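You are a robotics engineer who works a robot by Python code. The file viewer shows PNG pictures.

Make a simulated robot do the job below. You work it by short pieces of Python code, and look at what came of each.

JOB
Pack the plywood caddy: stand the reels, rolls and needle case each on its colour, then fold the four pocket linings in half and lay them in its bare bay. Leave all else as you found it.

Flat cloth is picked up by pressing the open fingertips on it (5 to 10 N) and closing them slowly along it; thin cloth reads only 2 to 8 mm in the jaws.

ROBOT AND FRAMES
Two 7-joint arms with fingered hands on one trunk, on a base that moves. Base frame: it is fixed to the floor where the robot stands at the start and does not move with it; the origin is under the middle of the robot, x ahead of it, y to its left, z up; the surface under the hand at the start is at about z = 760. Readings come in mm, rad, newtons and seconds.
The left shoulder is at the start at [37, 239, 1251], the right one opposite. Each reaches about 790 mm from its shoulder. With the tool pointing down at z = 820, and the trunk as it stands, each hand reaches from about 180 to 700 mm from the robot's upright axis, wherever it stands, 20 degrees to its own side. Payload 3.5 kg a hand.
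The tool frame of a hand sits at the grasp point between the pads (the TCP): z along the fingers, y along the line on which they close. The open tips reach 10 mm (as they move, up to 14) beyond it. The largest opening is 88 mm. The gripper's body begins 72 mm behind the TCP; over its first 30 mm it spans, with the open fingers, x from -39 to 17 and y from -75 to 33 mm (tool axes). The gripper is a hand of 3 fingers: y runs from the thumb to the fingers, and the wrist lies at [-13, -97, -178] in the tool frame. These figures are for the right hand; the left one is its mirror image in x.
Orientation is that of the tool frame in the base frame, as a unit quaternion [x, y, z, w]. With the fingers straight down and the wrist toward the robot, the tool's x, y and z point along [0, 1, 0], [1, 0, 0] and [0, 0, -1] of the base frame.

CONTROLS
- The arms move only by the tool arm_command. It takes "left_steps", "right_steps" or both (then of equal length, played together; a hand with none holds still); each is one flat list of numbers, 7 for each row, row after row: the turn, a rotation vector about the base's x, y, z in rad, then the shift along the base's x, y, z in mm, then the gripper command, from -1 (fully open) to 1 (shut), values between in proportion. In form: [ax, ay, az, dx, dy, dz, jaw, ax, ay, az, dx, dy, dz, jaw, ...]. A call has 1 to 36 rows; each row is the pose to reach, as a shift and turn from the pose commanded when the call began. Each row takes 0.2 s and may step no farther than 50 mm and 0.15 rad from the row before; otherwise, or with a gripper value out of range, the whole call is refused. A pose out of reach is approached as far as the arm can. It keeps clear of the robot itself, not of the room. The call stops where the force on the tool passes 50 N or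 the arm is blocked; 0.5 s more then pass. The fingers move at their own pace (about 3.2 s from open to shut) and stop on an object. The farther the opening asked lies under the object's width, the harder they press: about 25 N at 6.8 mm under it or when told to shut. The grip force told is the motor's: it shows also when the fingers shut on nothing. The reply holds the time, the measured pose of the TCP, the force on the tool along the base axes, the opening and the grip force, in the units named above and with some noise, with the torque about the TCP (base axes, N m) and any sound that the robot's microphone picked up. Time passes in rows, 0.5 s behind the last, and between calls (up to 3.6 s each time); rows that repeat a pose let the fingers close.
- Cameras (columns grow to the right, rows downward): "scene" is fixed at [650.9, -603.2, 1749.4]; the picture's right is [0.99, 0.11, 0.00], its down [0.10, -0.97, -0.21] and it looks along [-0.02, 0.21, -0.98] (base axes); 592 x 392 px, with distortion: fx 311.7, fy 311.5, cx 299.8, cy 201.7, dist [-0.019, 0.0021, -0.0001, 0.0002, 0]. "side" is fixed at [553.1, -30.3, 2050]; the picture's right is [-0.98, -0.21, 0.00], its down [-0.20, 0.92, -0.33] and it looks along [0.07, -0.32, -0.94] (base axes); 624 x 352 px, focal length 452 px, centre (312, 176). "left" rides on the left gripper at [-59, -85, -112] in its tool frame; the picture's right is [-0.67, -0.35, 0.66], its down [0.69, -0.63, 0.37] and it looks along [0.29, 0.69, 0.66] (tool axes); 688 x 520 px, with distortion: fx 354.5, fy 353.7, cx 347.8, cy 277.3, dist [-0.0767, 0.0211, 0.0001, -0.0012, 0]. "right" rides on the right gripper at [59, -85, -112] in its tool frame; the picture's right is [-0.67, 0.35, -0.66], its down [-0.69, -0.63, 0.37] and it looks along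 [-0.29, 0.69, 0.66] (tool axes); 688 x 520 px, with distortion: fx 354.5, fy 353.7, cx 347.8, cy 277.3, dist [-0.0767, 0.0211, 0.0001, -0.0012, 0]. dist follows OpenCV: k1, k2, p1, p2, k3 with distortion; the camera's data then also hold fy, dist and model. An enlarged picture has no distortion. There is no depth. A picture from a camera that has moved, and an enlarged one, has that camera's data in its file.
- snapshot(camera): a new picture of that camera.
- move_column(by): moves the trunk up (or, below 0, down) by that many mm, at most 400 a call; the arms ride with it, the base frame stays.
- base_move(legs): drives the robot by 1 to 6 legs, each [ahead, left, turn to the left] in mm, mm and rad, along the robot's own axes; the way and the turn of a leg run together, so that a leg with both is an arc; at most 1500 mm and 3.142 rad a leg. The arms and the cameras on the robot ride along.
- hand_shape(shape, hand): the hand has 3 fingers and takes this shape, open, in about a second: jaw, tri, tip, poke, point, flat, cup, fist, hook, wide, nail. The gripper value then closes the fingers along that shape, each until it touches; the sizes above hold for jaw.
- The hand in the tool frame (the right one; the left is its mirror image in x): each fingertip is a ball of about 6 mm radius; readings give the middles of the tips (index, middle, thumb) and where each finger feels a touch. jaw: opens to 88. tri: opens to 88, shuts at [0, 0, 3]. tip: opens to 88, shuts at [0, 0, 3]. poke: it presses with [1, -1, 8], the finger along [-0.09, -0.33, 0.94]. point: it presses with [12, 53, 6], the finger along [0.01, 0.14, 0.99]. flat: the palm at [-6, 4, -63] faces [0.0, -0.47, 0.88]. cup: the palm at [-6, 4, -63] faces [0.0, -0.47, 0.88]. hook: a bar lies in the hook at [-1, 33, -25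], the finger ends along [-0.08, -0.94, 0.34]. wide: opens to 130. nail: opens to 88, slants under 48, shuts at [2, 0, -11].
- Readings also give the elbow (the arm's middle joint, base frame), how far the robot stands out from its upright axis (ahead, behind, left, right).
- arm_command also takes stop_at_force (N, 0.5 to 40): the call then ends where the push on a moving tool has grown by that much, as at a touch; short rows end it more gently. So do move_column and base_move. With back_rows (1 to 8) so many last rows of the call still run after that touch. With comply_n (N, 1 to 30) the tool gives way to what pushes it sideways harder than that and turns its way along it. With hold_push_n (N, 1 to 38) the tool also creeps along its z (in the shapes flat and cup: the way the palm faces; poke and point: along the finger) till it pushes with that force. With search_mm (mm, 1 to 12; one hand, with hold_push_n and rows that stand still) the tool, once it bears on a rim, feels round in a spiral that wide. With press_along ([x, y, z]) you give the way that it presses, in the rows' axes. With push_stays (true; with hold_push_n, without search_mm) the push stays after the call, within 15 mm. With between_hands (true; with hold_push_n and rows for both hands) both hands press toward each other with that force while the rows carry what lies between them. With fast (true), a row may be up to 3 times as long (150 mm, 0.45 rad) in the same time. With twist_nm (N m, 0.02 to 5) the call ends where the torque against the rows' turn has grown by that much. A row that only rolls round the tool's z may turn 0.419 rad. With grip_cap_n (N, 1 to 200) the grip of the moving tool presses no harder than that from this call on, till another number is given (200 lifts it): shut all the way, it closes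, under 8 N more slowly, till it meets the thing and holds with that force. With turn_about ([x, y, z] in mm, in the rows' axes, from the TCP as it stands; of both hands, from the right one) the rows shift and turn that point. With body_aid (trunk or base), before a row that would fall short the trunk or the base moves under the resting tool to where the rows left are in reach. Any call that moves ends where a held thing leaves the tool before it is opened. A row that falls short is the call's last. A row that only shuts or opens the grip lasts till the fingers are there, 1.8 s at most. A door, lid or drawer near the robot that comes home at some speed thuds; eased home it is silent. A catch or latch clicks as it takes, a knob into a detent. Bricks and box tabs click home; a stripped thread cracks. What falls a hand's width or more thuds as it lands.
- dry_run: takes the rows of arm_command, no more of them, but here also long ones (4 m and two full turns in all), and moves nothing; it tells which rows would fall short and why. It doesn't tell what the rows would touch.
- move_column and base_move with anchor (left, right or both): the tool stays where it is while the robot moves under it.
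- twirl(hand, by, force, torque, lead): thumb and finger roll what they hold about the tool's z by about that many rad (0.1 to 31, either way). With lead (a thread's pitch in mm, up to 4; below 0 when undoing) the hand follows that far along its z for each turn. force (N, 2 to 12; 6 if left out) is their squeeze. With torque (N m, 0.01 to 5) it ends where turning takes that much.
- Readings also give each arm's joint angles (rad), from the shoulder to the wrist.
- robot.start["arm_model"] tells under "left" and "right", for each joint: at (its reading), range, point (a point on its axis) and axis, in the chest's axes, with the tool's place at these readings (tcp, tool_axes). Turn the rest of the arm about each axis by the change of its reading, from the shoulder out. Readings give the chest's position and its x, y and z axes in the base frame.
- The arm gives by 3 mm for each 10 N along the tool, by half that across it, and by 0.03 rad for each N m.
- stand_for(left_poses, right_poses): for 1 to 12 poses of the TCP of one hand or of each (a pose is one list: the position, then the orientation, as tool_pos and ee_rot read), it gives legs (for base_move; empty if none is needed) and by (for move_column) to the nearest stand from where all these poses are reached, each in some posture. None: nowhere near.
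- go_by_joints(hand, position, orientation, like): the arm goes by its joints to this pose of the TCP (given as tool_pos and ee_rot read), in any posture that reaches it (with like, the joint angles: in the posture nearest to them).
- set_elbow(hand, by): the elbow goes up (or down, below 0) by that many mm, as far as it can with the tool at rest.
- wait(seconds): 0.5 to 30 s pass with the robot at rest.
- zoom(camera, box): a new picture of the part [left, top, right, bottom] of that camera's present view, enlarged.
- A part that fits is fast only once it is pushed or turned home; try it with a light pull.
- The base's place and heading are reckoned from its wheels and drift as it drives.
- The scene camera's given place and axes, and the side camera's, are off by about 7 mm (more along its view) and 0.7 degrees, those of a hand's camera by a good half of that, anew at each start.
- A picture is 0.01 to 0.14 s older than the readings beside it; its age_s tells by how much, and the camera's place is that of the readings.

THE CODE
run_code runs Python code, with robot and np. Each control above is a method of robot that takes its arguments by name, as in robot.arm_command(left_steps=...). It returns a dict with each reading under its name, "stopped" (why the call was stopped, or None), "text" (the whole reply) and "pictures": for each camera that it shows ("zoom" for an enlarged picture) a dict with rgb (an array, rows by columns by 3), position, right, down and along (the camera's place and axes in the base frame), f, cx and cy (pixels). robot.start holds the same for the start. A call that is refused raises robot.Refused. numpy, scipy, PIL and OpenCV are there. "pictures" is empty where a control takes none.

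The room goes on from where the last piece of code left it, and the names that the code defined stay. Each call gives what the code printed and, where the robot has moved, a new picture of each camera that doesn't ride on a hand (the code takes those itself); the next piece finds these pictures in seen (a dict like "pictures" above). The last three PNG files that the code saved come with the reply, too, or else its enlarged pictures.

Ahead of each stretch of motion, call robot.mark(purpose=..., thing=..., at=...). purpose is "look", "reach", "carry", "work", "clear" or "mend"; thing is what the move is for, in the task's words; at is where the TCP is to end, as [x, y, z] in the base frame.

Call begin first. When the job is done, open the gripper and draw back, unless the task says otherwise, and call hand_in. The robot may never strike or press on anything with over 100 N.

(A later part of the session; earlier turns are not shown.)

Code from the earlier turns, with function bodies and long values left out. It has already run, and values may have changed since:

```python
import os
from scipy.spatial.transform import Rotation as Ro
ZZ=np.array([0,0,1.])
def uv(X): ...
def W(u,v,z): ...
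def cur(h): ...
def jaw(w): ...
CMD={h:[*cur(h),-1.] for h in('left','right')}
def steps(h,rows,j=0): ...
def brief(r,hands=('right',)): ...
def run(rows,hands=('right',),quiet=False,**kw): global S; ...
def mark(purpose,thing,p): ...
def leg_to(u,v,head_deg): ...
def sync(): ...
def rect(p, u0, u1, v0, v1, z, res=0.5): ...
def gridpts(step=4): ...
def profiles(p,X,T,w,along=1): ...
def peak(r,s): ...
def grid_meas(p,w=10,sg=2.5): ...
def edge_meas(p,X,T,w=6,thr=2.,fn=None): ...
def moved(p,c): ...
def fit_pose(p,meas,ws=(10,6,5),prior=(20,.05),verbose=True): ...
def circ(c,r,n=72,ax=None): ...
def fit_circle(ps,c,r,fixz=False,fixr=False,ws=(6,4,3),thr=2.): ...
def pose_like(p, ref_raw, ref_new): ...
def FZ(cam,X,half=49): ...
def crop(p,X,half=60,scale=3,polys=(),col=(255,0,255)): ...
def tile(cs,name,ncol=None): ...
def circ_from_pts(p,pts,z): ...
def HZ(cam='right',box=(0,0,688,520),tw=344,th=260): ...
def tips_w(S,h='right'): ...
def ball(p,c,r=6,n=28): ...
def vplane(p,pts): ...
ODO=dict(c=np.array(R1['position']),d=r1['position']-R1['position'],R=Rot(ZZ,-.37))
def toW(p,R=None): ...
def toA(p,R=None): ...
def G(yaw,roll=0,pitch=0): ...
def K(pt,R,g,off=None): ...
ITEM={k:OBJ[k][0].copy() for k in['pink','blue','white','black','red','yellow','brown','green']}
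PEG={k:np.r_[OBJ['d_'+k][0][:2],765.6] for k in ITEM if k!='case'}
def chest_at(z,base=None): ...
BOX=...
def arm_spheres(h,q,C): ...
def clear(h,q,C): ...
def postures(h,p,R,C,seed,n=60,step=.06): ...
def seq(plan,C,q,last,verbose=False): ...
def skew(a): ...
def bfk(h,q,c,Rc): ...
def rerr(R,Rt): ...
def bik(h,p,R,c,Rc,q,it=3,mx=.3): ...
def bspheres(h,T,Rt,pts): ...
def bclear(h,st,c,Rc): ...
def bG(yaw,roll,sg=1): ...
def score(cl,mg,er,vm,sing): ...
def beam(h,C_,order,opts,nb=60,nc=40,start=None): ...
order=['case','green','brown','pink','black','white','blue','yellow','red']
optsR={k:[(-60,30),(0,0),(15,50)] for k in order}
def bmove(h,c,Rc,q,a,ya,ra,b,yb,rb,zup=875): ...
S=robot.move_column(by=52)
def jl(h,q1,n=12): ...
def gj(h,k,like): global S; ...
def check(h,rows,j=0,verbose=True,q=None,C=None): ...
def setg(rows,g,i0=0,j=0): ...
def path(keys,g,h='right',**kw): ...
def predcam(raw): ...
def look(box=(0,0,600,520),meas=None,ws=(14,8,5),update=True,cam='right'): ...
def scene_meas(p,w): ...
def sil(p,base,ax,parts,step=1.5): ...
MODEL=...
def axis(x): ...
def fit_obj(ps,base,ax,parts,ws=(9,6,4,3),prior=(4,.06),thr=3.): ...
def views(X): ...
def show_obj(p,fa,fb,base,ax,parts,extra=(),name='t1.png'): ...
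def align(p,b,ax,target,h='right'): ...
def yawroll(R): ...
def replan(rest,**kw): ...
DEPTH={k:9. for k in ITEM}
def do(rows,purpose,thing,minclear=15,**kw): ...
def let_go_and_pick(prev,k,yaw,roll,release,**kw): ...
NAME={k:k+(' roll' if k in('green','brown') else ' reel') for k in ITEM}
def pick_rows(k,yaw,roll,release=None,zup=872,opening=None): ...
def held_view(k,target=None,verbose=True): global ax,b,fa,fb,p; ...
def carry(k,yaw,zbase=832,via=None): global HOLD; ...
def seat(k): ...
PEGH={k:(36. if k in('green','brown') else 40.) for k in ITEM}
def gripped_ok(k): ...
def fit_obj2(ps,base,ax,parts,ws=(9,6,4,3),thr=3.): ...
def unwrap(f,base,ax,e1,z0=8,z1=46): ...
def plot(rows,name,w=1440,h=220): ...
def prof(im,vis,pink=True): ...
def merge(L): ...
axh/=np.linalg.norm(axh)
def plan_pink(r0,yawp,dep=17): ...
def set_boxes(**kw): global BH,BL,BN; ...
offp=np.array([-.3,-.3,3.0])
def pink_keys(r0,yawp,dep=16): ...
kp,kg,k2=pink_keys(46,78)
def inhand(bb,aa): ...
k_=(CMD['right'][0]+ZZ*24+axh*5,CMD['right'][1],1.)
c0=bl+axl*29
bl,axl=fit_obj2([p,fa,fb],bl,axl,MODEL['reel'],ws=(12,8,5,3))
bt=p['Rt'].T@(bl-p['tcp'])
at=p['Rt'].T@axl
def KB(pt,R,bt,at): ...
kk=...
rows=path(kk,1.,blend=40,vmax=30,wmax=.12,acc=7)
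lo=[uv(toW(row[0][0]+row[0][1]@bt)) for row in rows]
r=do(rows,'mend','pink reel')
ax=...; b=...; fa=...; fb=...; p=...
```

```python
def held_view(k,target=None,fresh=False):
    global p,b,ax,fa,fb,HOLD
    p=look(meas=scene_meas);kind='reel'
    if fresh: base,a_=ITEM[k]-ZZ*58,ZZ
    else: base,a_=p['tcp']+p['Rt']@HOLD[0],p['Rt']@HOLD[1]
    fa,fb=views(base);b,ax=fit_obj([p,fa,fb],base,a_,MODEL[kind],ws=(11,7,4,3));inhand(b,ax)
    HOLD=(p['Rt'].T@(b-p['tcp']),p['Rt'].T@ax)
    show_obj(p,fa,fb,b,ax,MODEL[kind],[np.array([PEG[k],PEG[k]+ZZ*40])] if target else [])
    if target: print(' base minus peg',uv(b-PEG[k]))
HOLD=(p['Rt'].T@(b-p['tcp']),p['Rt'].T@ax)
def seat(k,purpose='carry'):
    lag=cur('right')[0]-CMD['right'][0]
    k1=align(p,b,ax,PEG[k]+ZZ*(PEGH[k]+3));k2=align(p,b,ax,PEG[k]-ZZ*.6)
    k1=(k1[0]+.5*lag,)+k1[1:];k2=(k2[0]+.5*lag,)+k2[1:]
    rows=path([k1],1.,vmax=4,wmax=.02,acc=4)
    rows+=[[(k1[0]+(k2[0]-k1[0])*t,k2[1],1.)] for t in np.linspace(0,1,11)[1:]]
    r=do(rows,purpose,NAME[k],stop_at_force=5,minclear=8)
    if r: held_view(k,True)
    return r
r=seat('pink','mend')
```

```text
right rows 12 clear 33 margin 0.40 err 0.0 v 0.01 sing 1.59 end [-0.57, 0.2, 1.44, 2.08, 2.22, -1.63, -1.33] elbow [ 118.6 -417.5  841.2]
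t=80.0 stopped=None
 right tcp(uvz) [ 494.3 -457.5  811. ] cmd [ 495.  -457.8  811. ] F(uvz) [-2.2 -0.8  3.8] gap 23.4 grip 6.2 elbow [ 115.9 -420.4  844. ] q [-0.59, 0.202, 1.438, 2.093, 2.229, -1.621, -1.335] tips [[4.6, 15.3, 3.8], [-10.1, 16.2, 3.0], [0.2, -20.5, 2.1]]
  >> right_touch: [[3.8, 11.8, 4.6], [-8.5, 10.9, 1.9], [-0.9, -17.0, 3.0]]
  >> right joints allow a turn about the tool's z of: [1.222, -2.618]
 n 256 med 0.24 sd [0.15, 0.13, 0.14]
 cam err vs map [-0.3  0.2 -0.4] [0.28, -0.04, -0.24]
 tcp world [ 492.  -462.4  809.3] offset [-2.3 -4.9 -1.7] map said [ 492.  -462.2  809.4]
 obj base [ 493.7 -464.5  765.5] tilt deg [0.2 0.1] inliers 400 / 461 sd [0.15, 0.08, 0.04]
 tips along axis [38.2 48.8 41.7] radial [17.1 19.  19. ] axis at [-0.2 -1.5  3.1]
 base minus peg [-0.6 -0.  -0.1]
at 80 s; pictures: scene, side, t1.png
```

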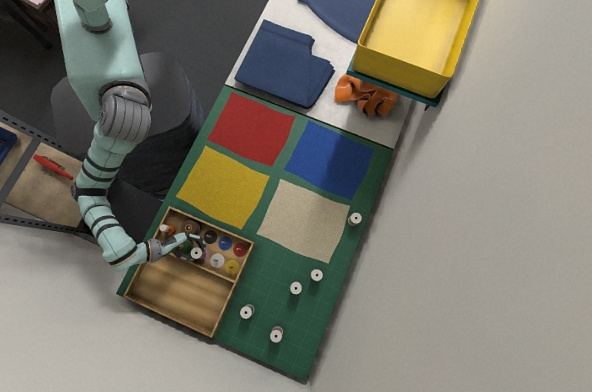

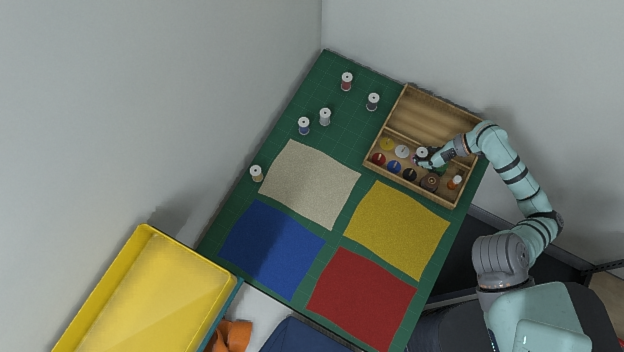

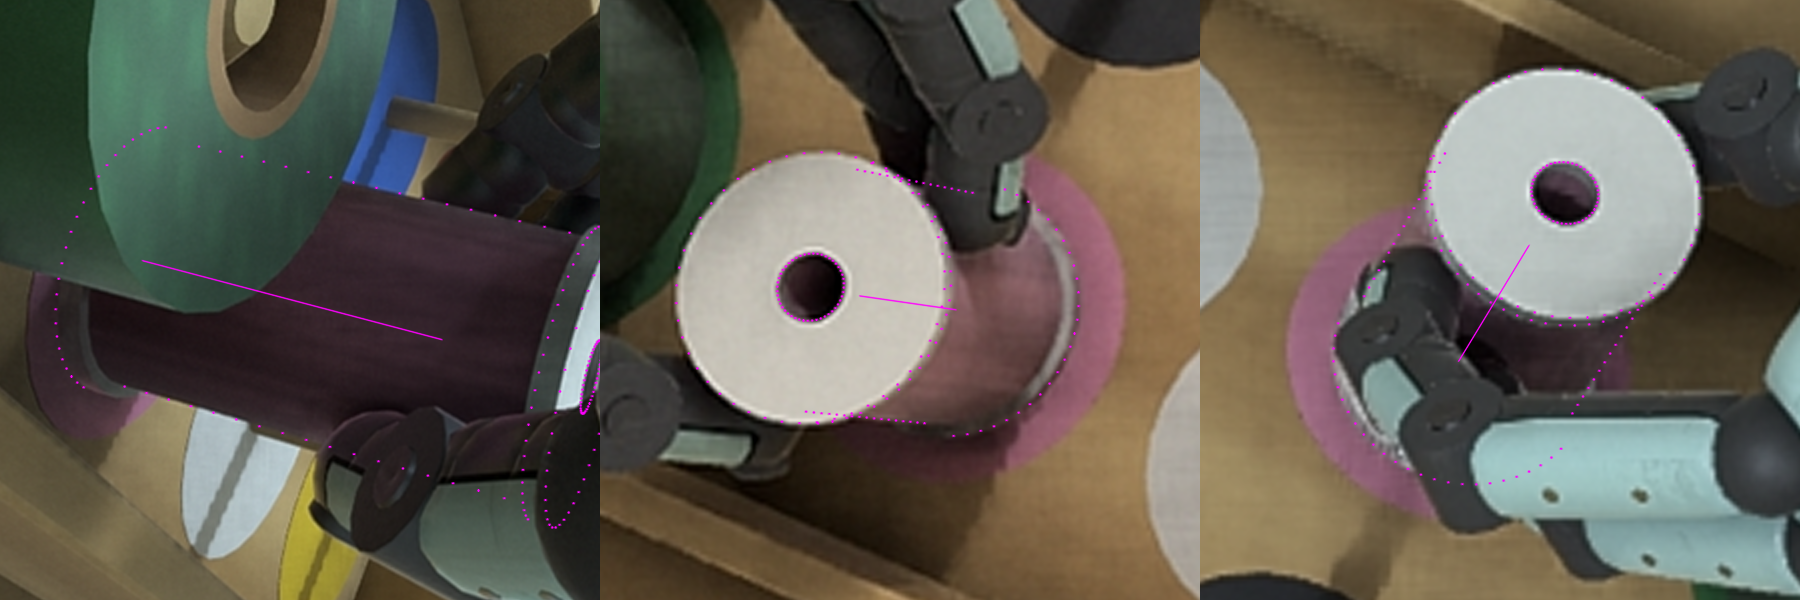

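```python
set_boxes(pink=([476,-482,757],[512,-446,824]))
OFF=np.array([-.3,-.8,3.0]);GRIP=5
for k in['blue','white','black','red','yellow']: DEPTH[k]=13.
optsR.update(black=[(-40,25),(15,22),(20,40)],white=[(-40,25),(15,22),(20,40)],blue=[(-40,25),(15,22),(20,40)],yellow=[(-50,-5),(18,30),(15,40)],red=[(-70,-20),(18,28),(15,40)])
hist=replan(order[4:])
def let_go_and_pick(prev,k,yaw,roll,release,**kw):
    rows=pick_rows(k,yaw,roll,release,**kw)
    ck=check('right',rows);d=robot.dry_run(right_steps=steps('right',rows[:36]))
    if ck['cl']<12 or ck['er']>1 or 'every row' not in d['text']: print('NOT RUN',d['text']);return None
    mark('clear',prev,rows[0][0][0]);run(rows[:1],quiet=True);print(' released, gap',S['right_finger_gap'],S.get('right_touch'))
    mark('reach',NAME[k],rows[-1][0][0]);return run(rows[1:],grip_cap_n=GRIP)
rows=pick_rows('black',-15,18,46,zup=866)
for row in rows: print(uv(row[0][0]),np.round(yawroll(row[0][1])),round(row[0][2],2))
check('right',rows)
```

```text
-21.18 [('black', -14, 16, 31, 1.18, 37), ('white', -26, 20, 20, 1.17, 63), ('blue', -6, 21, 37, 0.81, 61), ('yellow', -32, 29, 29, -21.18, 37)]
[ 495.  -457.8  811. ] [ 76. -43.] -0.05
[ 495.  -457.8  819.8] [ 76. -43.] -0.05
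[ 495.  -457.8  839.5] [ 76. -43.] -0.05
[ 496.  -458.3  867.4] [ 76. -43.] -0.2
[ 506.8 -463.5  875.7] [ 71. -40.] -0.2
[ 520.9 -470.2  875.3] [ 66. -37.] -0.2
[ 534.9 -477.   875. ] [ 60. -33.] -0.2
[ 549.  -483.7  874.6] [ 53. -29.] -0.2
[ 563.  -490.4  874.2] [ 47. -25.] -0.2
[ 577.1 -497.2  873.9] [ 40. -20.] -0.2
[ 591.1 -503.9  873.5] [ 34. -15.] -0.2
[ 605.2 -510.6  873.1] [ 27. -10.] -0.2
[ 619.2 -517.4  872.8] [21. -6.] -0.2
[ 633.2 -524.1  872.4] [14. -1.] -0.2
[ 647.3 -530.8  872. ] [8. 4.] -0.2
[ 661.3 -537.6  871.7] [2. 8.] -0.2
[ 675.4 -544.3  871.3] [-4. 12.] -0.2
[ 689.4 -551.   870.9] [-10.  15.] -0.2
[ 700.6 -556.4  863.1] [-14.  18.] -0.2
[ 701.9 -557.   835.7] [-15.  18.] -0.2
[ 701.9 -557.   815.9] [-15.  18.] -0.2
[ 701.9 -557.   807.1] [-15.  18.] -0.2
[ 701.9 -557.   807.1] [-15.  18.] 1.0
right rows 23 clear 33 margin 0.37 err 0.0 v 0.12 sing 0.73 end [-0.63, 1.09, 1.02, 1.15, 1.95, -1.09, 0.31] elbow [ 320.8 -498.9  974.6]
at 80 s; pictures: none, as the robot has not moved
```

```python
optsR.update(black=[(-30,10),(10,20),(18,40)],white=[(-40,25),(5,20),(18,40)],blue=[(-40,25),(5,20),(18,40)],yellow=[(-50,0),(15,30),(-10,40)],red=[(-70,-20),(15,28),(10,40)])
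hist=replan(order[4:],nb=40,nc=30)
_,y0,ro,y1=hist[0][:4]
r=let_go_and_pick('pink reel','black',y0,ro,46,zup=866)
if r: held_view('black',fresh=True)
```

```text
-19.4 [('black', -10, 11, 37, 1.23, 45), ('white', -14, 16, 36, 1.24, 64), ('blue', -6, 20, 34, 0.78, 63), ('yellow', -30, 30, 23, -19.4, 41)]
right rows 22 clear 33 margin 0.38 err 0.0 v 0.13 sing 0.72 end [-0.63, 1.11, 1.02, 1.17, 1.87, -1.13, 0.27] elbow [ 324.9 -498.1  976.6]
 released, gap 44.8 None
t=88.2 stopped=None
 right tcp(uvz) [ 702.3 -556.7  807.2] cmd [ 702.  -556.6  807.2] F(uvz) [ 1.4 -0.6  0.4] gap 22.4 grip 5.1 elbow [ 322.8 -501.7  976. ] q [-0.644, 1.098, 1.037, 1.199, 1.869, -1.134, 0.283] tips [[4.9, 15.5, 3.5], [-9.8, 15.5, 2.7], [-0.5, -20.3, 1.7]]
  >> right_touch: [[4.0, 11.8, 3.4], [-8.7, 11.7, 3.6], [0.7, -15.3, 3.1]]
  >> right joints allow a turn about the tool's z of: [1.745, -0.698]
 n 423 med 0.16 sd [0.13, 0.11, 0.08]
 cam err vs map [-0.2  1.   0.1] [-0.14, 0.22, -0.37]
 tcp world [ 698.8 -561.7  805.5] offset [-3.5 -5.  -1.7] map said [ 699.8 -561.9  805.5]
 obj base [ 697.4 -562.4  758.9] tilt deg [1.  2.1] inliers 442 / 483 sd [0.07, 0.07, 0.09]
 tips along axis [44.4 41.9 44.7] radial [17.  19.  19.5] axis at [ 0.1 -0.8  3. ]
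at 88 s; pictures: scene, side, t1.png
```

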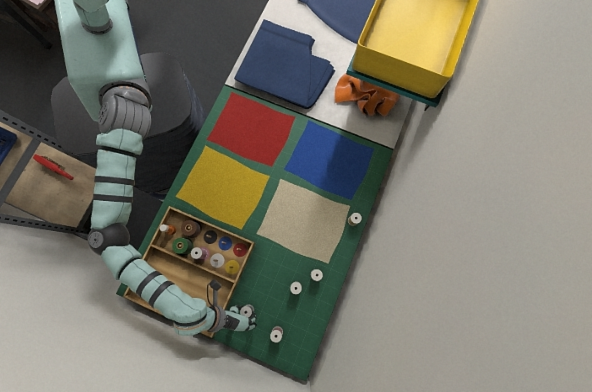

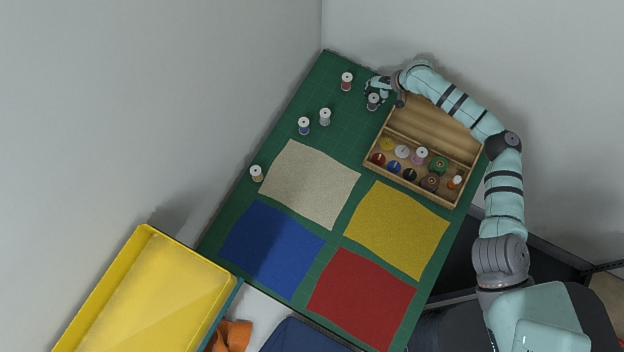

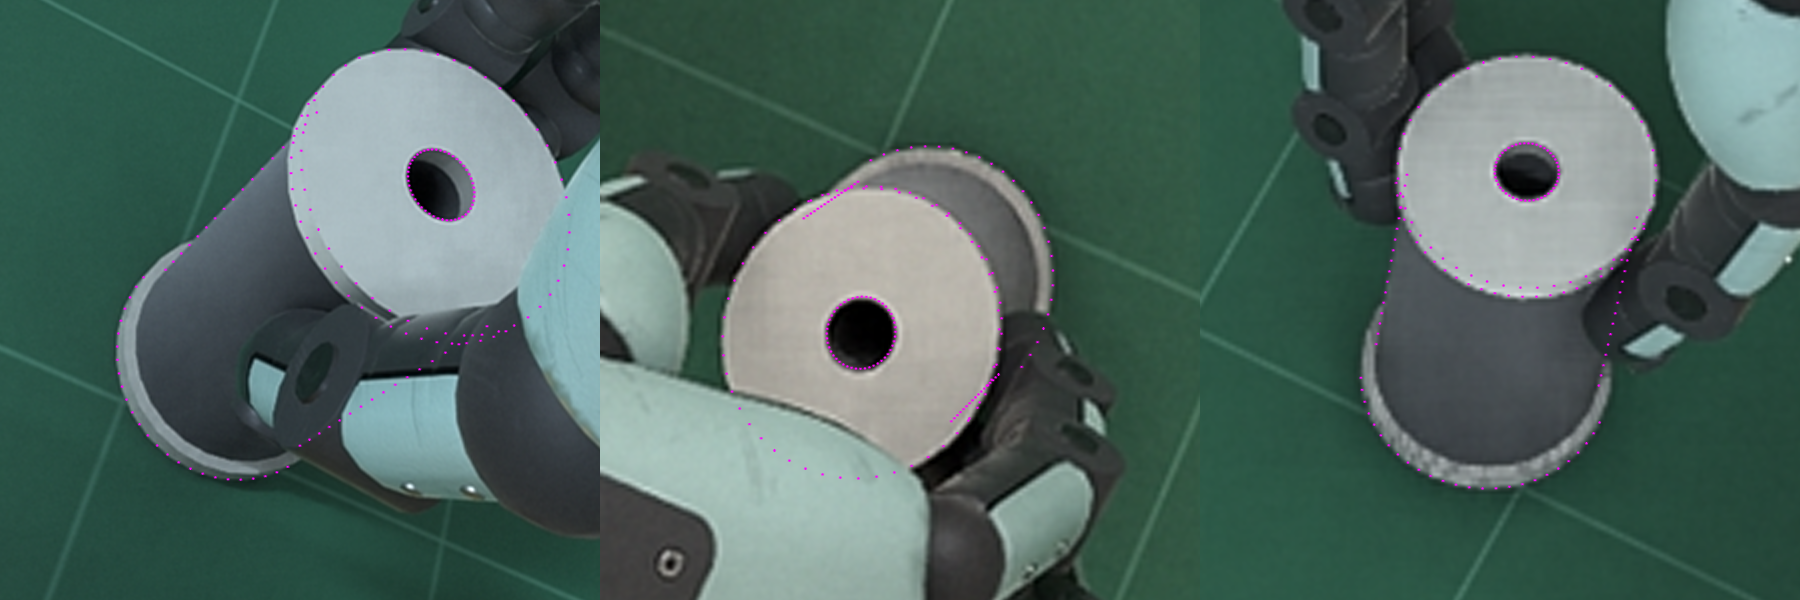

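```python
def carry(k,yaw,zbase=830,via=None,vmax=30):
    bt,at=HOLD;y0,ro=yawroll(p['Rt']);R1_=G(yaw,ro);p0,R0_,_=CMD['right']
    keys=[(p0+ZZ*(zbase+6-b[2]),R0_,1.)]+([KB(np.r_[via[0][:2],zbase+6],G(via[1],ro),bt,at)] if via else [])+[KB(np.r_[PEG[k][:2],zbase+6],R1_,bt,at),KB(PEG[k]+ZZ*(PEGH[k]+7),R1_,bt,at)]
    rows=path(keys,1.,blend=28,vmax=vmax,acc=7)
    return do(rows,'carry',NAME[k],minclear=12)
r=carry('black',28)
if r and not r['stopped']: held_view('black',True)
```

```text
right rows 16 clear 49 margin 0.20 err 0.0 v 0.13 sing 0.71 end [-0.92, 0.6, 1.32, 2.09, 2.29, -1.49, 0.11] elbow [ 155.6 -499.   969.7]
t=91.7 stopped=None
 right tcp(uvz) [ 497.8 -402.4  861.4] cmd [ 498.6 -402.2  860.9] F(uvz) [1.2 0.4 0.6] gap 22.4 grip 4.9 elbow [ 158.7 -497.4  952. ] q [-0.859, 0.579, 1.354, 2.103, 2.29, -1.58, 0.173] tips [[4.9, 15.5, 3.5], [-9.8, 15.5, 2.7], [-0.5, -20.3, 1.7]]
  >> right_touch: [[4.6, 13.0, 3.6], [-8.0, 11.1, 3.2], [0.8, -15.3, 3.3]]
  >> right joints allow a turn about the tool's z of: [1.92, -0.698]
 n 498 med 0.18 sd [0.12, 0.1, 0.07]
 cam err vs map [ 0.8 -0.  -0.2] [-0.06, 0.14, -0.29]
 tcp world [ 495.1 -407.6  859.3] offset [-2.6 -5.3 -2.1] map said [ 494.6 -407.   859.7]
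 obj base [ 494.1 -407.7  813. ] tilt deg [0.  0.5] inliers 346 / 407 sd [0.07, 0.07, 0.07]
 tips along axis [44.2 41.5 44.3] radial [17.  18.9 19.5] axis at [ 0.  -0.8  3. ]
 base minus peg [-0.2 -1.3 47.4]
at 92 s; pictures: scene, side, t1.png
```

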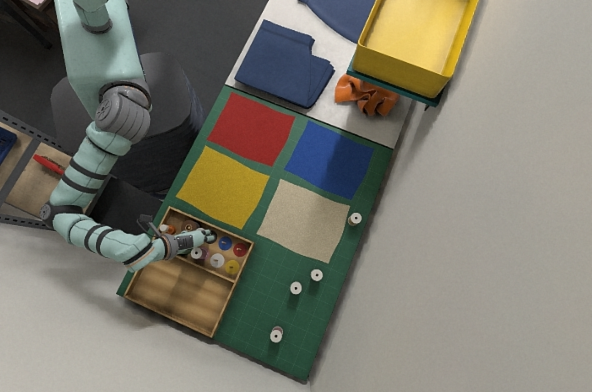

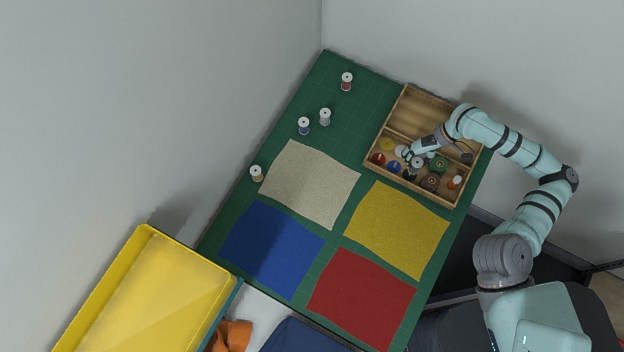

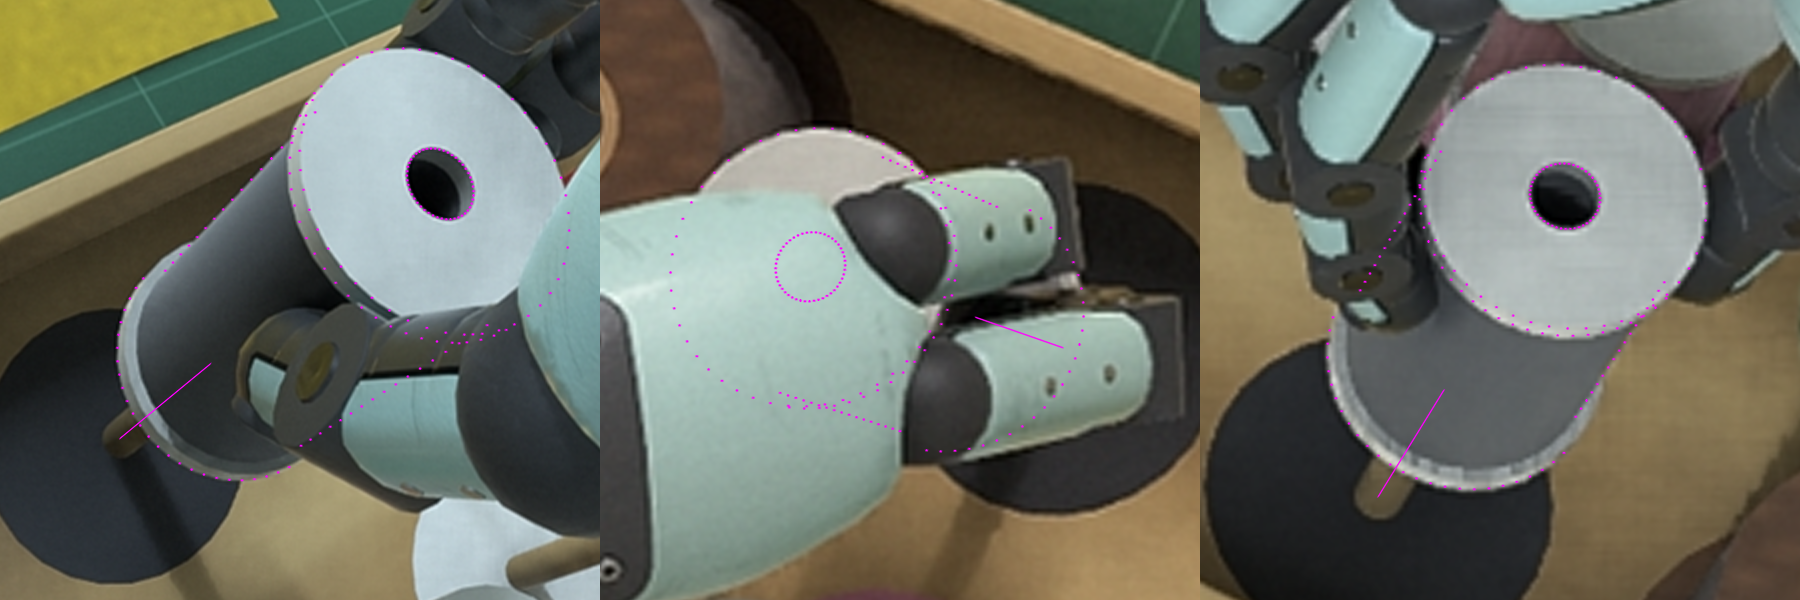

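```python
r=seat('black')
set_boxes(pink=([476,-482,757],[512,-388,824]))
optsR.update(white=[(-40,25),(0,15),(18,40)],blue=[(-40,25),(0,15),(18,40)])
hist=replan(order[5:],nb=40,nc=30)
```

```text
right rows 12 clear 66 margin 0.31 err 0.0 v 0.02 sing 1.29 end [-0.76, 0.51, 1.24, 2.08, 2.17, -1.57, 0.1] elbow [ 157.2 -481.4  914.9]
t=94.5 stopped=None
 right tcp(uvz) [ 498.  -401.6  814.1] cmd [ 498.4 -401.4  813.2] F(uvz) [-0.4 -0.1  2.1] gap 22.4 grip 5.2 elbow [ 156.  -484.6  920. ] q [-0.777, 0.515, 1.243, 2.086, 2.178, -1.555, 0.103] tips [[4.9, 15.5, 3.5], [-9.8, 15.5, 2.7], [-0.5, -20.3, 1.7]]
  >> right_touch: [[3.6, 11.7, 3.8], [-7.9, 11.0, 2.8], [0.8, -15.8, 2.8]]
  >> right joints allow a turn about the tool's z of: [1.92, -1.047]
 n 370 med 0.3 sd [0.14, 0.1, 0.09]
 cam err vs map [0.2 0.6 0.1] [-0.05, 0.13, -0.3]
 tcp world [ 495.3 -406.8  811.9] offset [-2.7 -5.2 -2.2] map said [ 495.3 -406.8  812. ]
 obj base [ 493.9 -406.   765.7] tilt deg [ 0.5 -0.6] inliers 336 / 403 sd [0.09, 0.07, 0.07]
 tips along axis [43.9 41.5 44.3] radial [17.  19.  19.5] axis at [ 0.  -0.8  3. ]
 base minus peg [-0.4  0.4  0.1]
0.3 [('white', -7, 13, 40, 1.4, 67), ('blue', -2, 14, 33, 0.99, 67), ('yellow', -43, 30, -3, 0.3, 67), ('red', -48, 24, 21, 1.4, 56)]
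at 95 s; pictures: scene, side, t1.png
```

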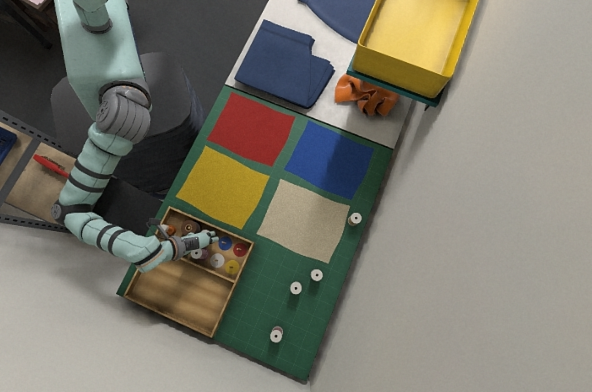

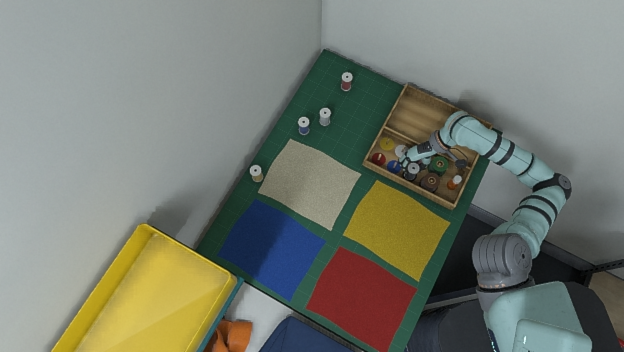

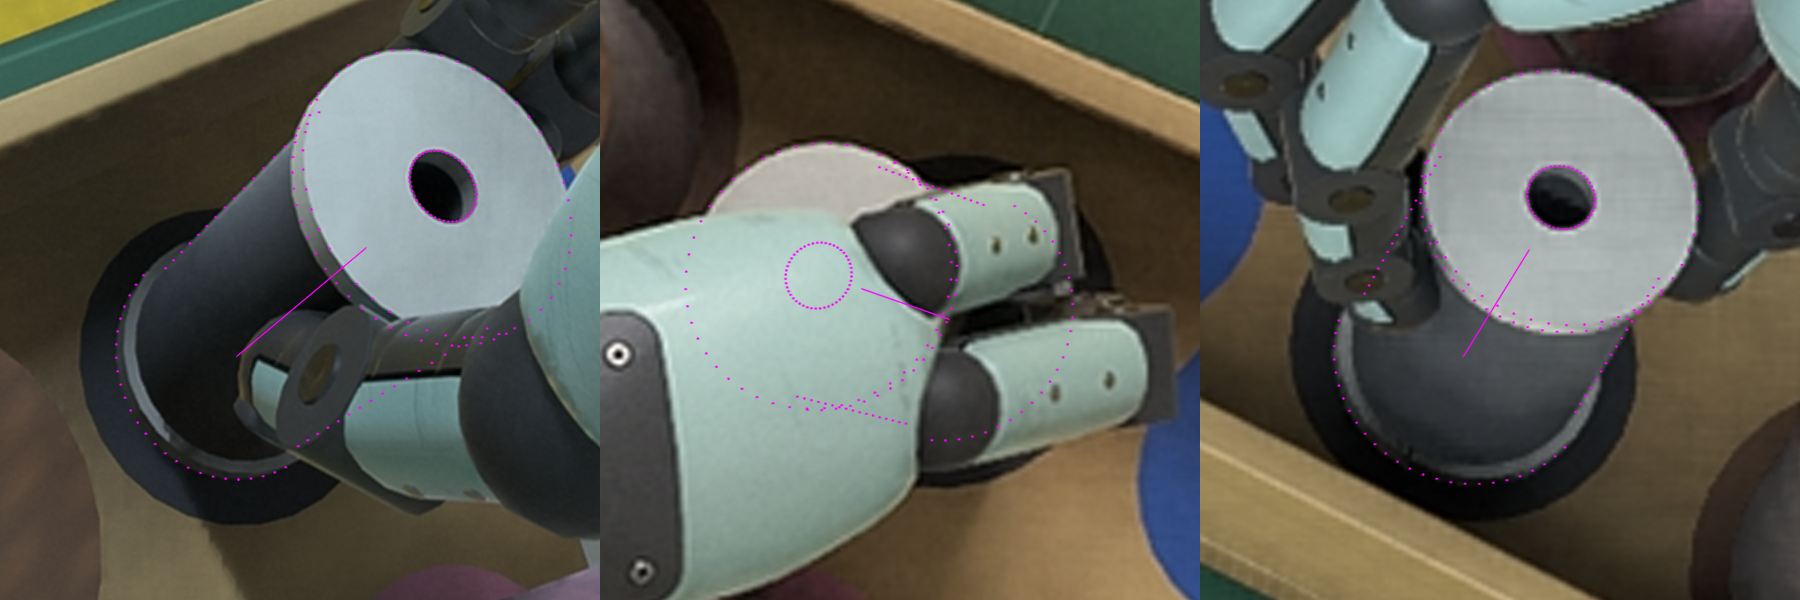

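```python
def good_grip(k):
    bt,at=HOLD;c=bt+at*((np.array([0,0,3])-bt)@at)
    ok=bool(r and not r['stopped'] and S.get('right_touch') is not None and len(S['right_touch'])==3 and np.degrees(np.arccos(ax[2]))<4.5 and -1.3<c[0]<1.6)
    print(' good grip',ok);return ok
def next_reel(prev,k,y0,ro,y1,**kw):
    global r
    r=let_go_and_pick(NAME[prev],k,y0,ro,45,zup=868)
    if r:
        held_view(k,fresh=True);os.remove('t1.png') if False else None
        if good_grip(k):
            r=carry(k,y1,**kw)
            if r and not r['stopped']: held_view(k,True)
ODO.update(d=W(-3.0,-5.3,-1.9),c=W(700,-430,820))
next_reel('black','white',-10,12,40)
```

```text
right rows 17 clear 66 margin 0.29 err 0.0 v 0.16 sing 0.44 end [-0.29, 1.37, 0.62, 1.09, 1.75, -1.03, 0.55] elbow [ 418.2 -454.5  987.9]
 released, gap 44.1 None
t=102.2 stopped=None
 right tcp(uvz) [ 808.7 -438.4  807.1] cmd [ 808.9 -438.3  807.4] F(uvz) [-0.3  1.4  1.5] gap 22.0 grip 4.5 elbow [ 415.6 -459.4  987. ] q [-0.316, 1.365, 0.654, 1.119, 1.74, -1.037, 0.565] tips [[5.2, 15.5, 3.9], [-9.1, 16.4, 3.4], [0.4, -20.7, 2.7]]
  >> right_touch: [[4.0, 11.5, 4.0], [-7.5, 11.0, 4.0], [0.9, -15.5, 3.1]]
  >> right joints allow a turn about the tool's z of: [1.571, -0.698]
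 n 283 med 0.14 sd [0.2, 0.19, 0.07]
 cam err vs map [ 0.3  0.2 -0.1] [-0.01, 0.07, -0.29]
 tcp world [ 805.5 -444.1  805. ] offset [-3.1 -5.6 -2.1] map said [ 805.6 -443.9  805.2]
 obj base [ 803.6 -442.9  757.5] tilt deg [ 0.9 -0.3] inliers 404 / 450 sd [0.08, 0.07, 0.1]
 tips along axis [45.  42.5 44.6] radial [17.6 19.9 19.4] axis at [ 0.2 -1.3  3. ]
 good grip True
right rows 16 clear 74 margin 0.38 err 0.0 v 0.11 sing 0.43 end [-0.73, 0.8, 1.34, 1.66, 2.46, -1.82, -0.08] elbow [ 235.4 -506.2  953.4]
t=105.7 stopped=None
 right tcp(uvz) [ 550.5 -459.1  863. ] cmd [ 551.  -459.   862.2] F(uvz) [1.5 0.8 1.5] gap 22.0 grip 5.1 elbow [ 233.  -508.6  955. ] q [-0.745, 0.805, 1.342, 1.672, 2.47, -1.819, -0.08] tips [[5.2, 15.5, 3.9], [-9.1, 16.4, 3.4], [0.4, -20.7, 2.7]]
  >> right_touch: [[4.0, 11.6, 3.7], [-7.5, 11.7, 3.8], [0.3, -16.1, 2.8]]
  >> right joints allow a turn about the tool's z of: [2.269, -0.524]
 n 600 med 0.11 sd [0.13, 0.08, 0.06]
 cam err vs map [0.6 0.7 0.3] [-0.08, 0.11, -0.3]
 tcp world [ 547.8 -464.2  861. ] offset [-2.7 -5.1 -2. ] map said [ 547.3 -464.3  860.9]
 obj base [ 546.7 -464.6  813.7] tilt deg [ 0.1 -0. ] inliers 330 / 388 sd [0.08, 0.08, 0.07]
 tips along axis [44.9 42.4 44.4] radial [17.5 19.5 19.6] axis at [-0.3 -1.1  2.9]
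 base minus peg [ 0.3 -0.1 48.1]
at 106 s; pictures: scene, side, t1.png
```

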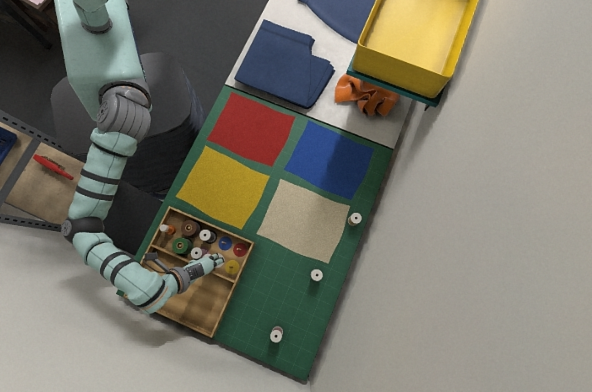

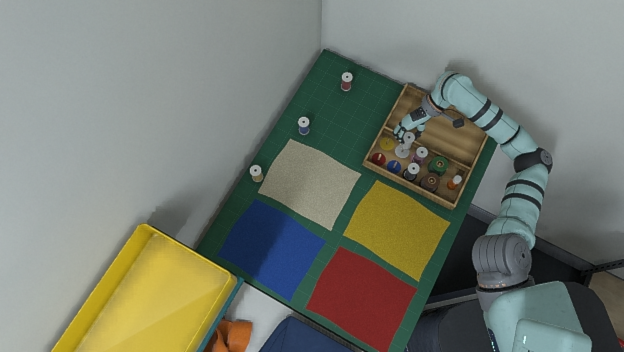

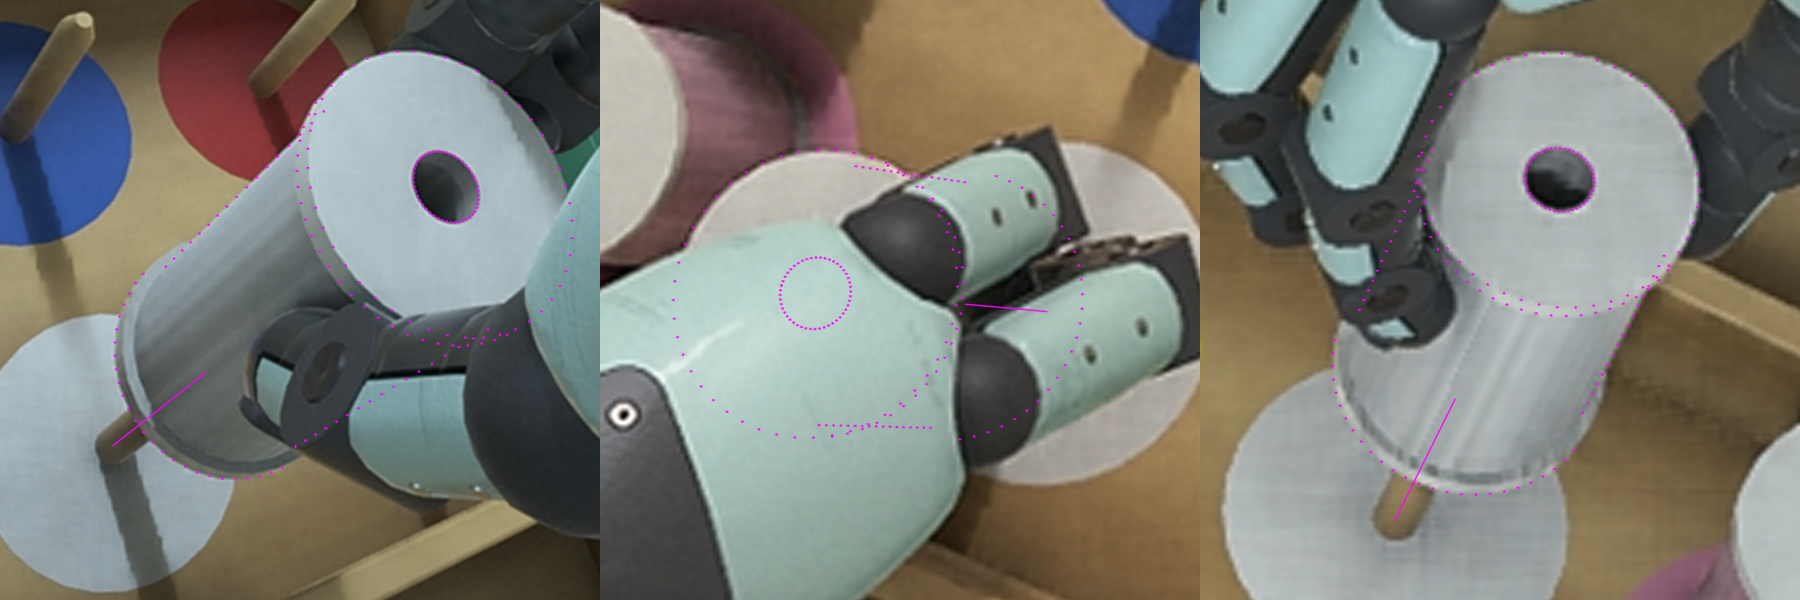

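```python
def seated(k): 
    d=b-PEG[k];ok=abs(d[2])<1.2 and np.linalg.norm(d[:2])<1.8;print(' seated',ok);return ok
r=seat('white');os.replace('t1.png','t0.png')
if seated('white'):
    set_boxes(white_r=([528,-482,757],[564,-446,824]))
    next_reel('white','blue',-5,12,40)
```

```text
right rows 12 clear 74 margin 0.41 err 0.0 v 0.02 sing 1.07 end [-0.64, 0.74, 1.25, 1.66, 2.35, -1.79, -0.15] elbow [ 232.4 -496.   921. ]
t=108.5 stopped=None
 right tcp(uvz) [ 549.8 -459.5  814.6] cmd [ 550.3 -458.9  813.9] F(uvz) [0.2 0.1 1.6] gap 22.0 grip 5.5 elbow [ 231.8 -497.5  920. ] q [-0.646, 0.733, 1.264, 1.669, 2.351, -1.806, -0.141] tips [[5.2, 15.5, 3.9], [-8.7, 15.1, 3.2], [0.5, -20.1, 2.4]]
  >> right_touch: [[4.8, 12.8, 2.6], [-8.1, 11.3, 3.1], [1.7, -16.4, 3.3]]
  >> right joints allow a turn about the tool's z of: [2.443, -0.698]
 n 482 med 0.14 sd [0.12, 0.07, 0.07]
 cam err vs map [0.1 0.6 0.3] [-0.07, 0.13, -0.31]
 tcp world [ 547.1 -464.6  812.6] offset [-2.7 -5.2 -2. ] map said [ 547.1 -464.6  812.6]
 obj base [ 546.  -464.7  765.7] tilt deg [-0.3 -0.1] inliers 319 / 374 sd [0.09, 0.07, 0.08]
 tips along axis [44.3 42.2 44.5] radial [17.4 18.4 19. ] axis at [ 0.2 -1.1  3. ]
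 base minus peg [-0.4 -0.2  0.1]
 seated True
right rows 17 clear 69 margin 0.40 err 0.0 v 0.24 sing 0.33 end [0.06, 1.45, 0.3, 0.96, 1.79, -1.03, 0.49] elbow [ 463.  -417.1  988.5]
 released, gap 45.5 None
t=115.3 stopped=None
 right tcp(uvz) [ 851.  -380.   807.9] cmd [ 851.  -379.7  807.5] F(uvz) [ 0.7  0.6 -0.7] gap 20.6 grip 3.7 elbow [ 461.  -422.9  993. ] q [0.01, 1.47, 0.316, 0.986, 1.812, -1.016, 0.503] tips [[4.4, 16.3, 4.5], [-8.7, 16.1, 2.9], [0.0, -21.2, 2.6]]
  >> right_touch: [[5.0, 12.8, 4.2], [-7.6, 12.7, 3.9], [0.7, -15.7, 3.6]]
  >> right joints allow a turn about the tool's z of: [1.396, -0.524]
 n 237 med 0.13 sd [0.21, 0.34, 0.09]
 cam err vs map [-0.6  0.2  0.1] [0.05, -0.03, -0.23]
 tcp world [ 847.8 -385.7  806.1] offset [-3.2 -5.7 -1.8] map said [ 848.5 -385.7  805.9]
 obj base [ 847.2 -384.4  757.3] tilt deg [-0.4 -0.2] inliers 357 / 403 sd [0.08, 0.07, 0.13]
 tips along axis [45.1 44.1 46.4] radial [17.8 19.3 20.2] axis at [ 0.4 -1.   3.1]
 good grip True
right rows 17 clear 76 margin 0.38 err 0.0 v 0.20 sing 0.30 end [-0.74, 0.8, 1.3, 1.88, 2.36, -1.7, 0.05] elbow [ 233.7 -505.9  953.2]
t=119.2 stopped=None
 right tcp(uvz) [ 550.9 -401.7  863.7] cmd [ 551.  -401.4  863.2] F(uvz) [ 0.   0.2 -0.5] gap 22.8 grip 3.6 elbow [ 233.7 -507.4  950. ] q [-0.735, 0.796, 1.309, 1.888, 2.365, -1.721, 0.073] tips [[4.4, 16.3, 4.5], [-8.5, 15.4, 3.1], [0.0, -20.9, 1.2]]
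  >> right_touch: [[3.7, 12.4, 3.2], [-7.2, 10.9, 4.1], [1.4, -15.6, 3.4]]
  >> right joints allow a turn about the tool's z of: [2.094, -0.698]
 n 563 med 0.13 sd [0.12, 0.09, 0.06]
 cam err vs map [0.8 0.5 0.1] [-0.07, 0.08, -0.3]
 tcp world [ 548.4 -407.   861.8] offset [-2.5 -5.2 -1.9] map said [ 547.7 -406.9  861.9]
 obj base [ 546.2 -407.3  813.8] tilt deg [1.2 0.2] inliers 336 / 394 sd [0.07, 0.07, 0.07]
 tips along axis [44.5 43.4 46.6] radial [17.9 18.5 19.9] axis at [ 0.1 -1.   3. ]
 base minus peg [-0.1 -0.8 48.2]
at 119 s; pictures: scene, side, t0.png, t1.png
```

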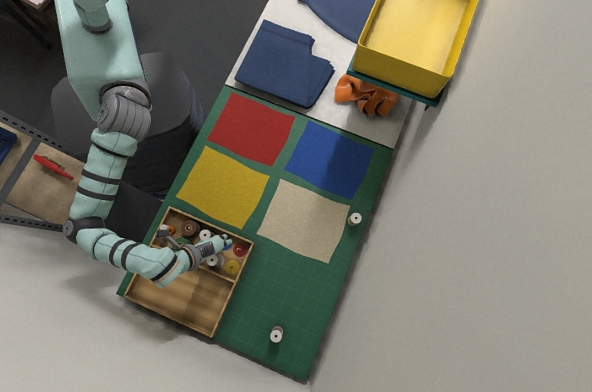

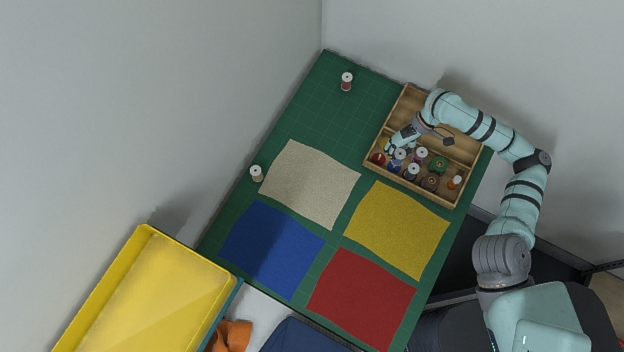

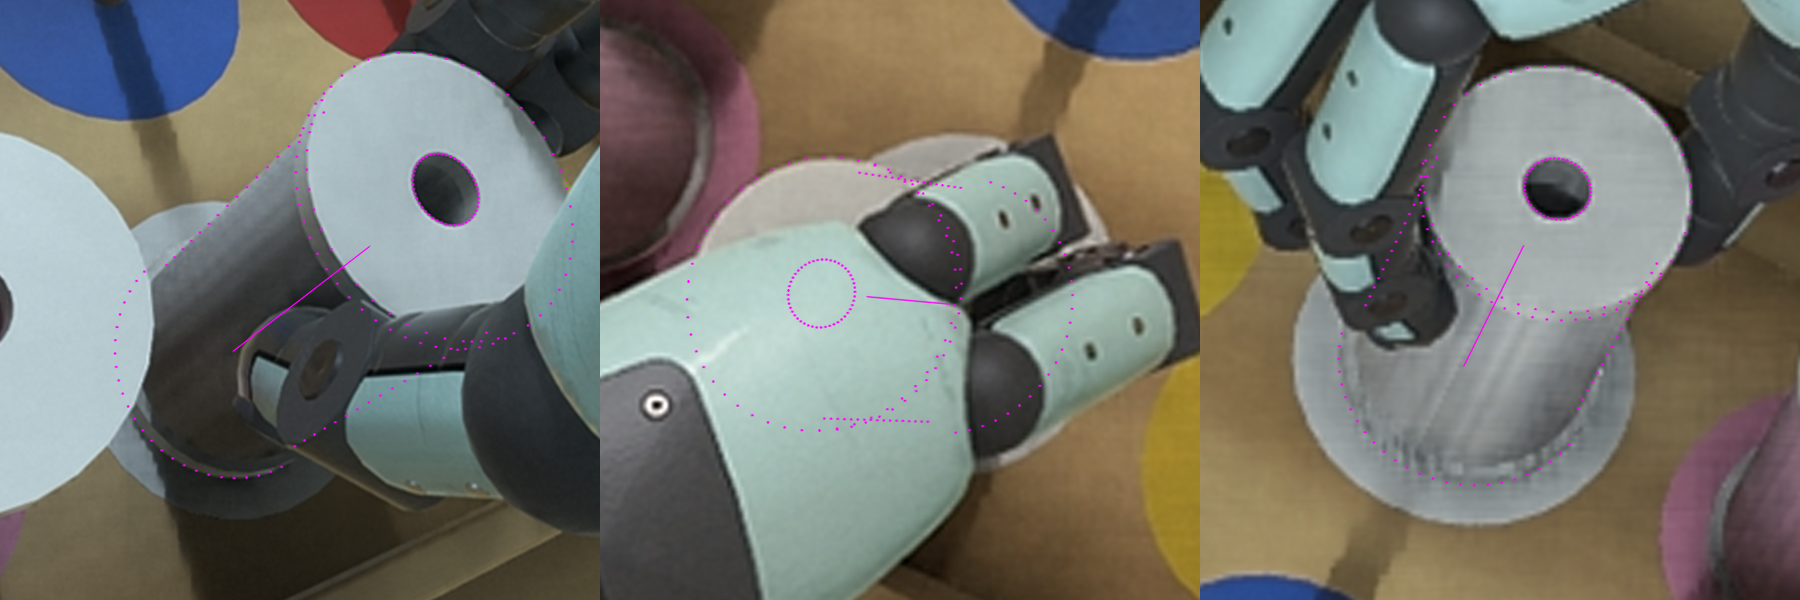

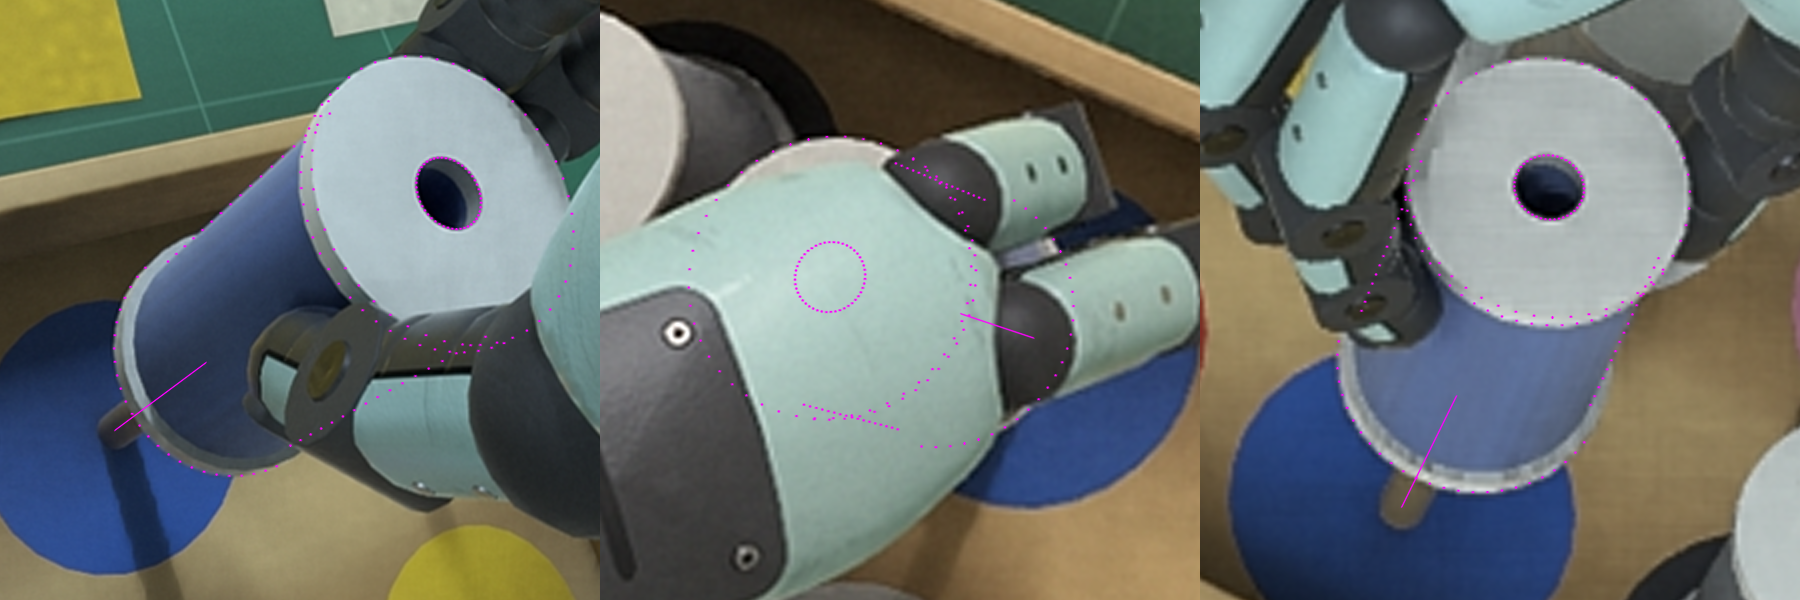

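```python
r=seat('blue');seated('blue')
set_boxes(white_r=([528,-482,757],[564,-388,824]))
BOX.pop('items');set_boxes(redr=([786,-604,757],[822,-568,816]))
for y0,ro in((-30,15),(-35,22),(-43,28),(-50,28),(-25,25)):
    rows=pick_rows('yellow',y0,ro,45,zup=862);print(y0,ro,end=' ');check('right',rows);print('   ',robot.dry_run(right_steps=steps('right',rows))['text'].split('\n')[0][:200])
```

```text
right rows 12 clear 69 margin 0.43 err 0.0 v 0.02 sing 1.08 end [-0.63, 0.71, 1.21, 1.88, 2.24, -1.7, -0.01] elbow [ 227.  -491.9  911.6]
t=122.5 stopped=None
 right tcp(uvz) [ 549.7 -400.9  815.4] cmd [ 550.1 -400.9  814.7] F(uvz) [-0.4 -0.1  0.7] gap 22.8 grip 3.7 elbow [ 226.5 -493.9  912. ] q [-0.632, 0.703, 1.211, 1.89, 2.243, -1.705, 0.0] tips [[4.4, 16.3, 4.5], [-8.5, 15.4, 3.1], [0.0, -20.9, 1.2]]
  >> right_touch: [[4.1, 12.4, 2.8], [-7.4, 10.7, 4.8], [0.4, -16.3, 2.3]]
  >> right joints allow a turn about the tool's z of: [2.269, -0.873]
 n 415 med 0.17 sd [0.11, 0.08, 0.06]
 cam err vs map [0.1 0.7 0.2] [-0.06, 0.09, -0.3]
 tcp world [ 547.2 -406.   813.4] offset [-2.5 -5.1 -2. ] map said [ 547.2 -406.1  813.5]
 obj base [ 546.  -406.4  765.7] tilt deg [-0.1 -0.1] inliers 304 / 381 sd [0.11, 0.08, 0.08]
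 tips along axis [44.2 43.1 46.5] radial [18.3 18.6 19.6] axis at [-0.1 -1.3  3. ]
 base minus peg [-0.3  0.1  0.1]
 seated True
-30 15 right rows 19 clear 69 margin 0.44 err 0.0 v 0.47 sing 0.19 end [0.82, 1.33, -0.38, 1.11, 1.2, -1.33, 1.69] elbow [ 530.8 -314.7  973.8]
    every row is in reach
-35 22 right rows 19 clear 69 margin 0.44 err 0.0 v 0.49 sing 0.15 end [0.75, 1.37, -0.38, 1.19, 1.17, -1.25, 1.87] elbow [ 524.1 -329.9  976.3]
    every row is in reach
-43 28 right rows 20 clear 69 margin 0.44 err 0.0 v 0.39 sing 0.25 end [0.69, 1.35, -0.32, 1.25, 1.07, -1.27, 2.11] elbow [ 519.3 -335.6  967.4]
    every row is in reach
-50 28 right rows 21 clear 69 margin 0.44 err 0.0 v 0.39 sing 0.22 end [0.74, 1.32, -0.35, 1.25, 1.04, -1.4, 2.28] elbow [ 523.8 -325.3  964.3]
    every row is in reach
-25 25 right rows 19 clear 69 margin 0.44 err 0.0 v 0.39 sing 0.28 end [0.65, 1.38, -0.29, 1.18, 1.25, -1.05, 1.59] elbow [ 516.1 -344.   974.6]
    every row is in reach
at 123 s; pictures: scene, side, t1.png
```

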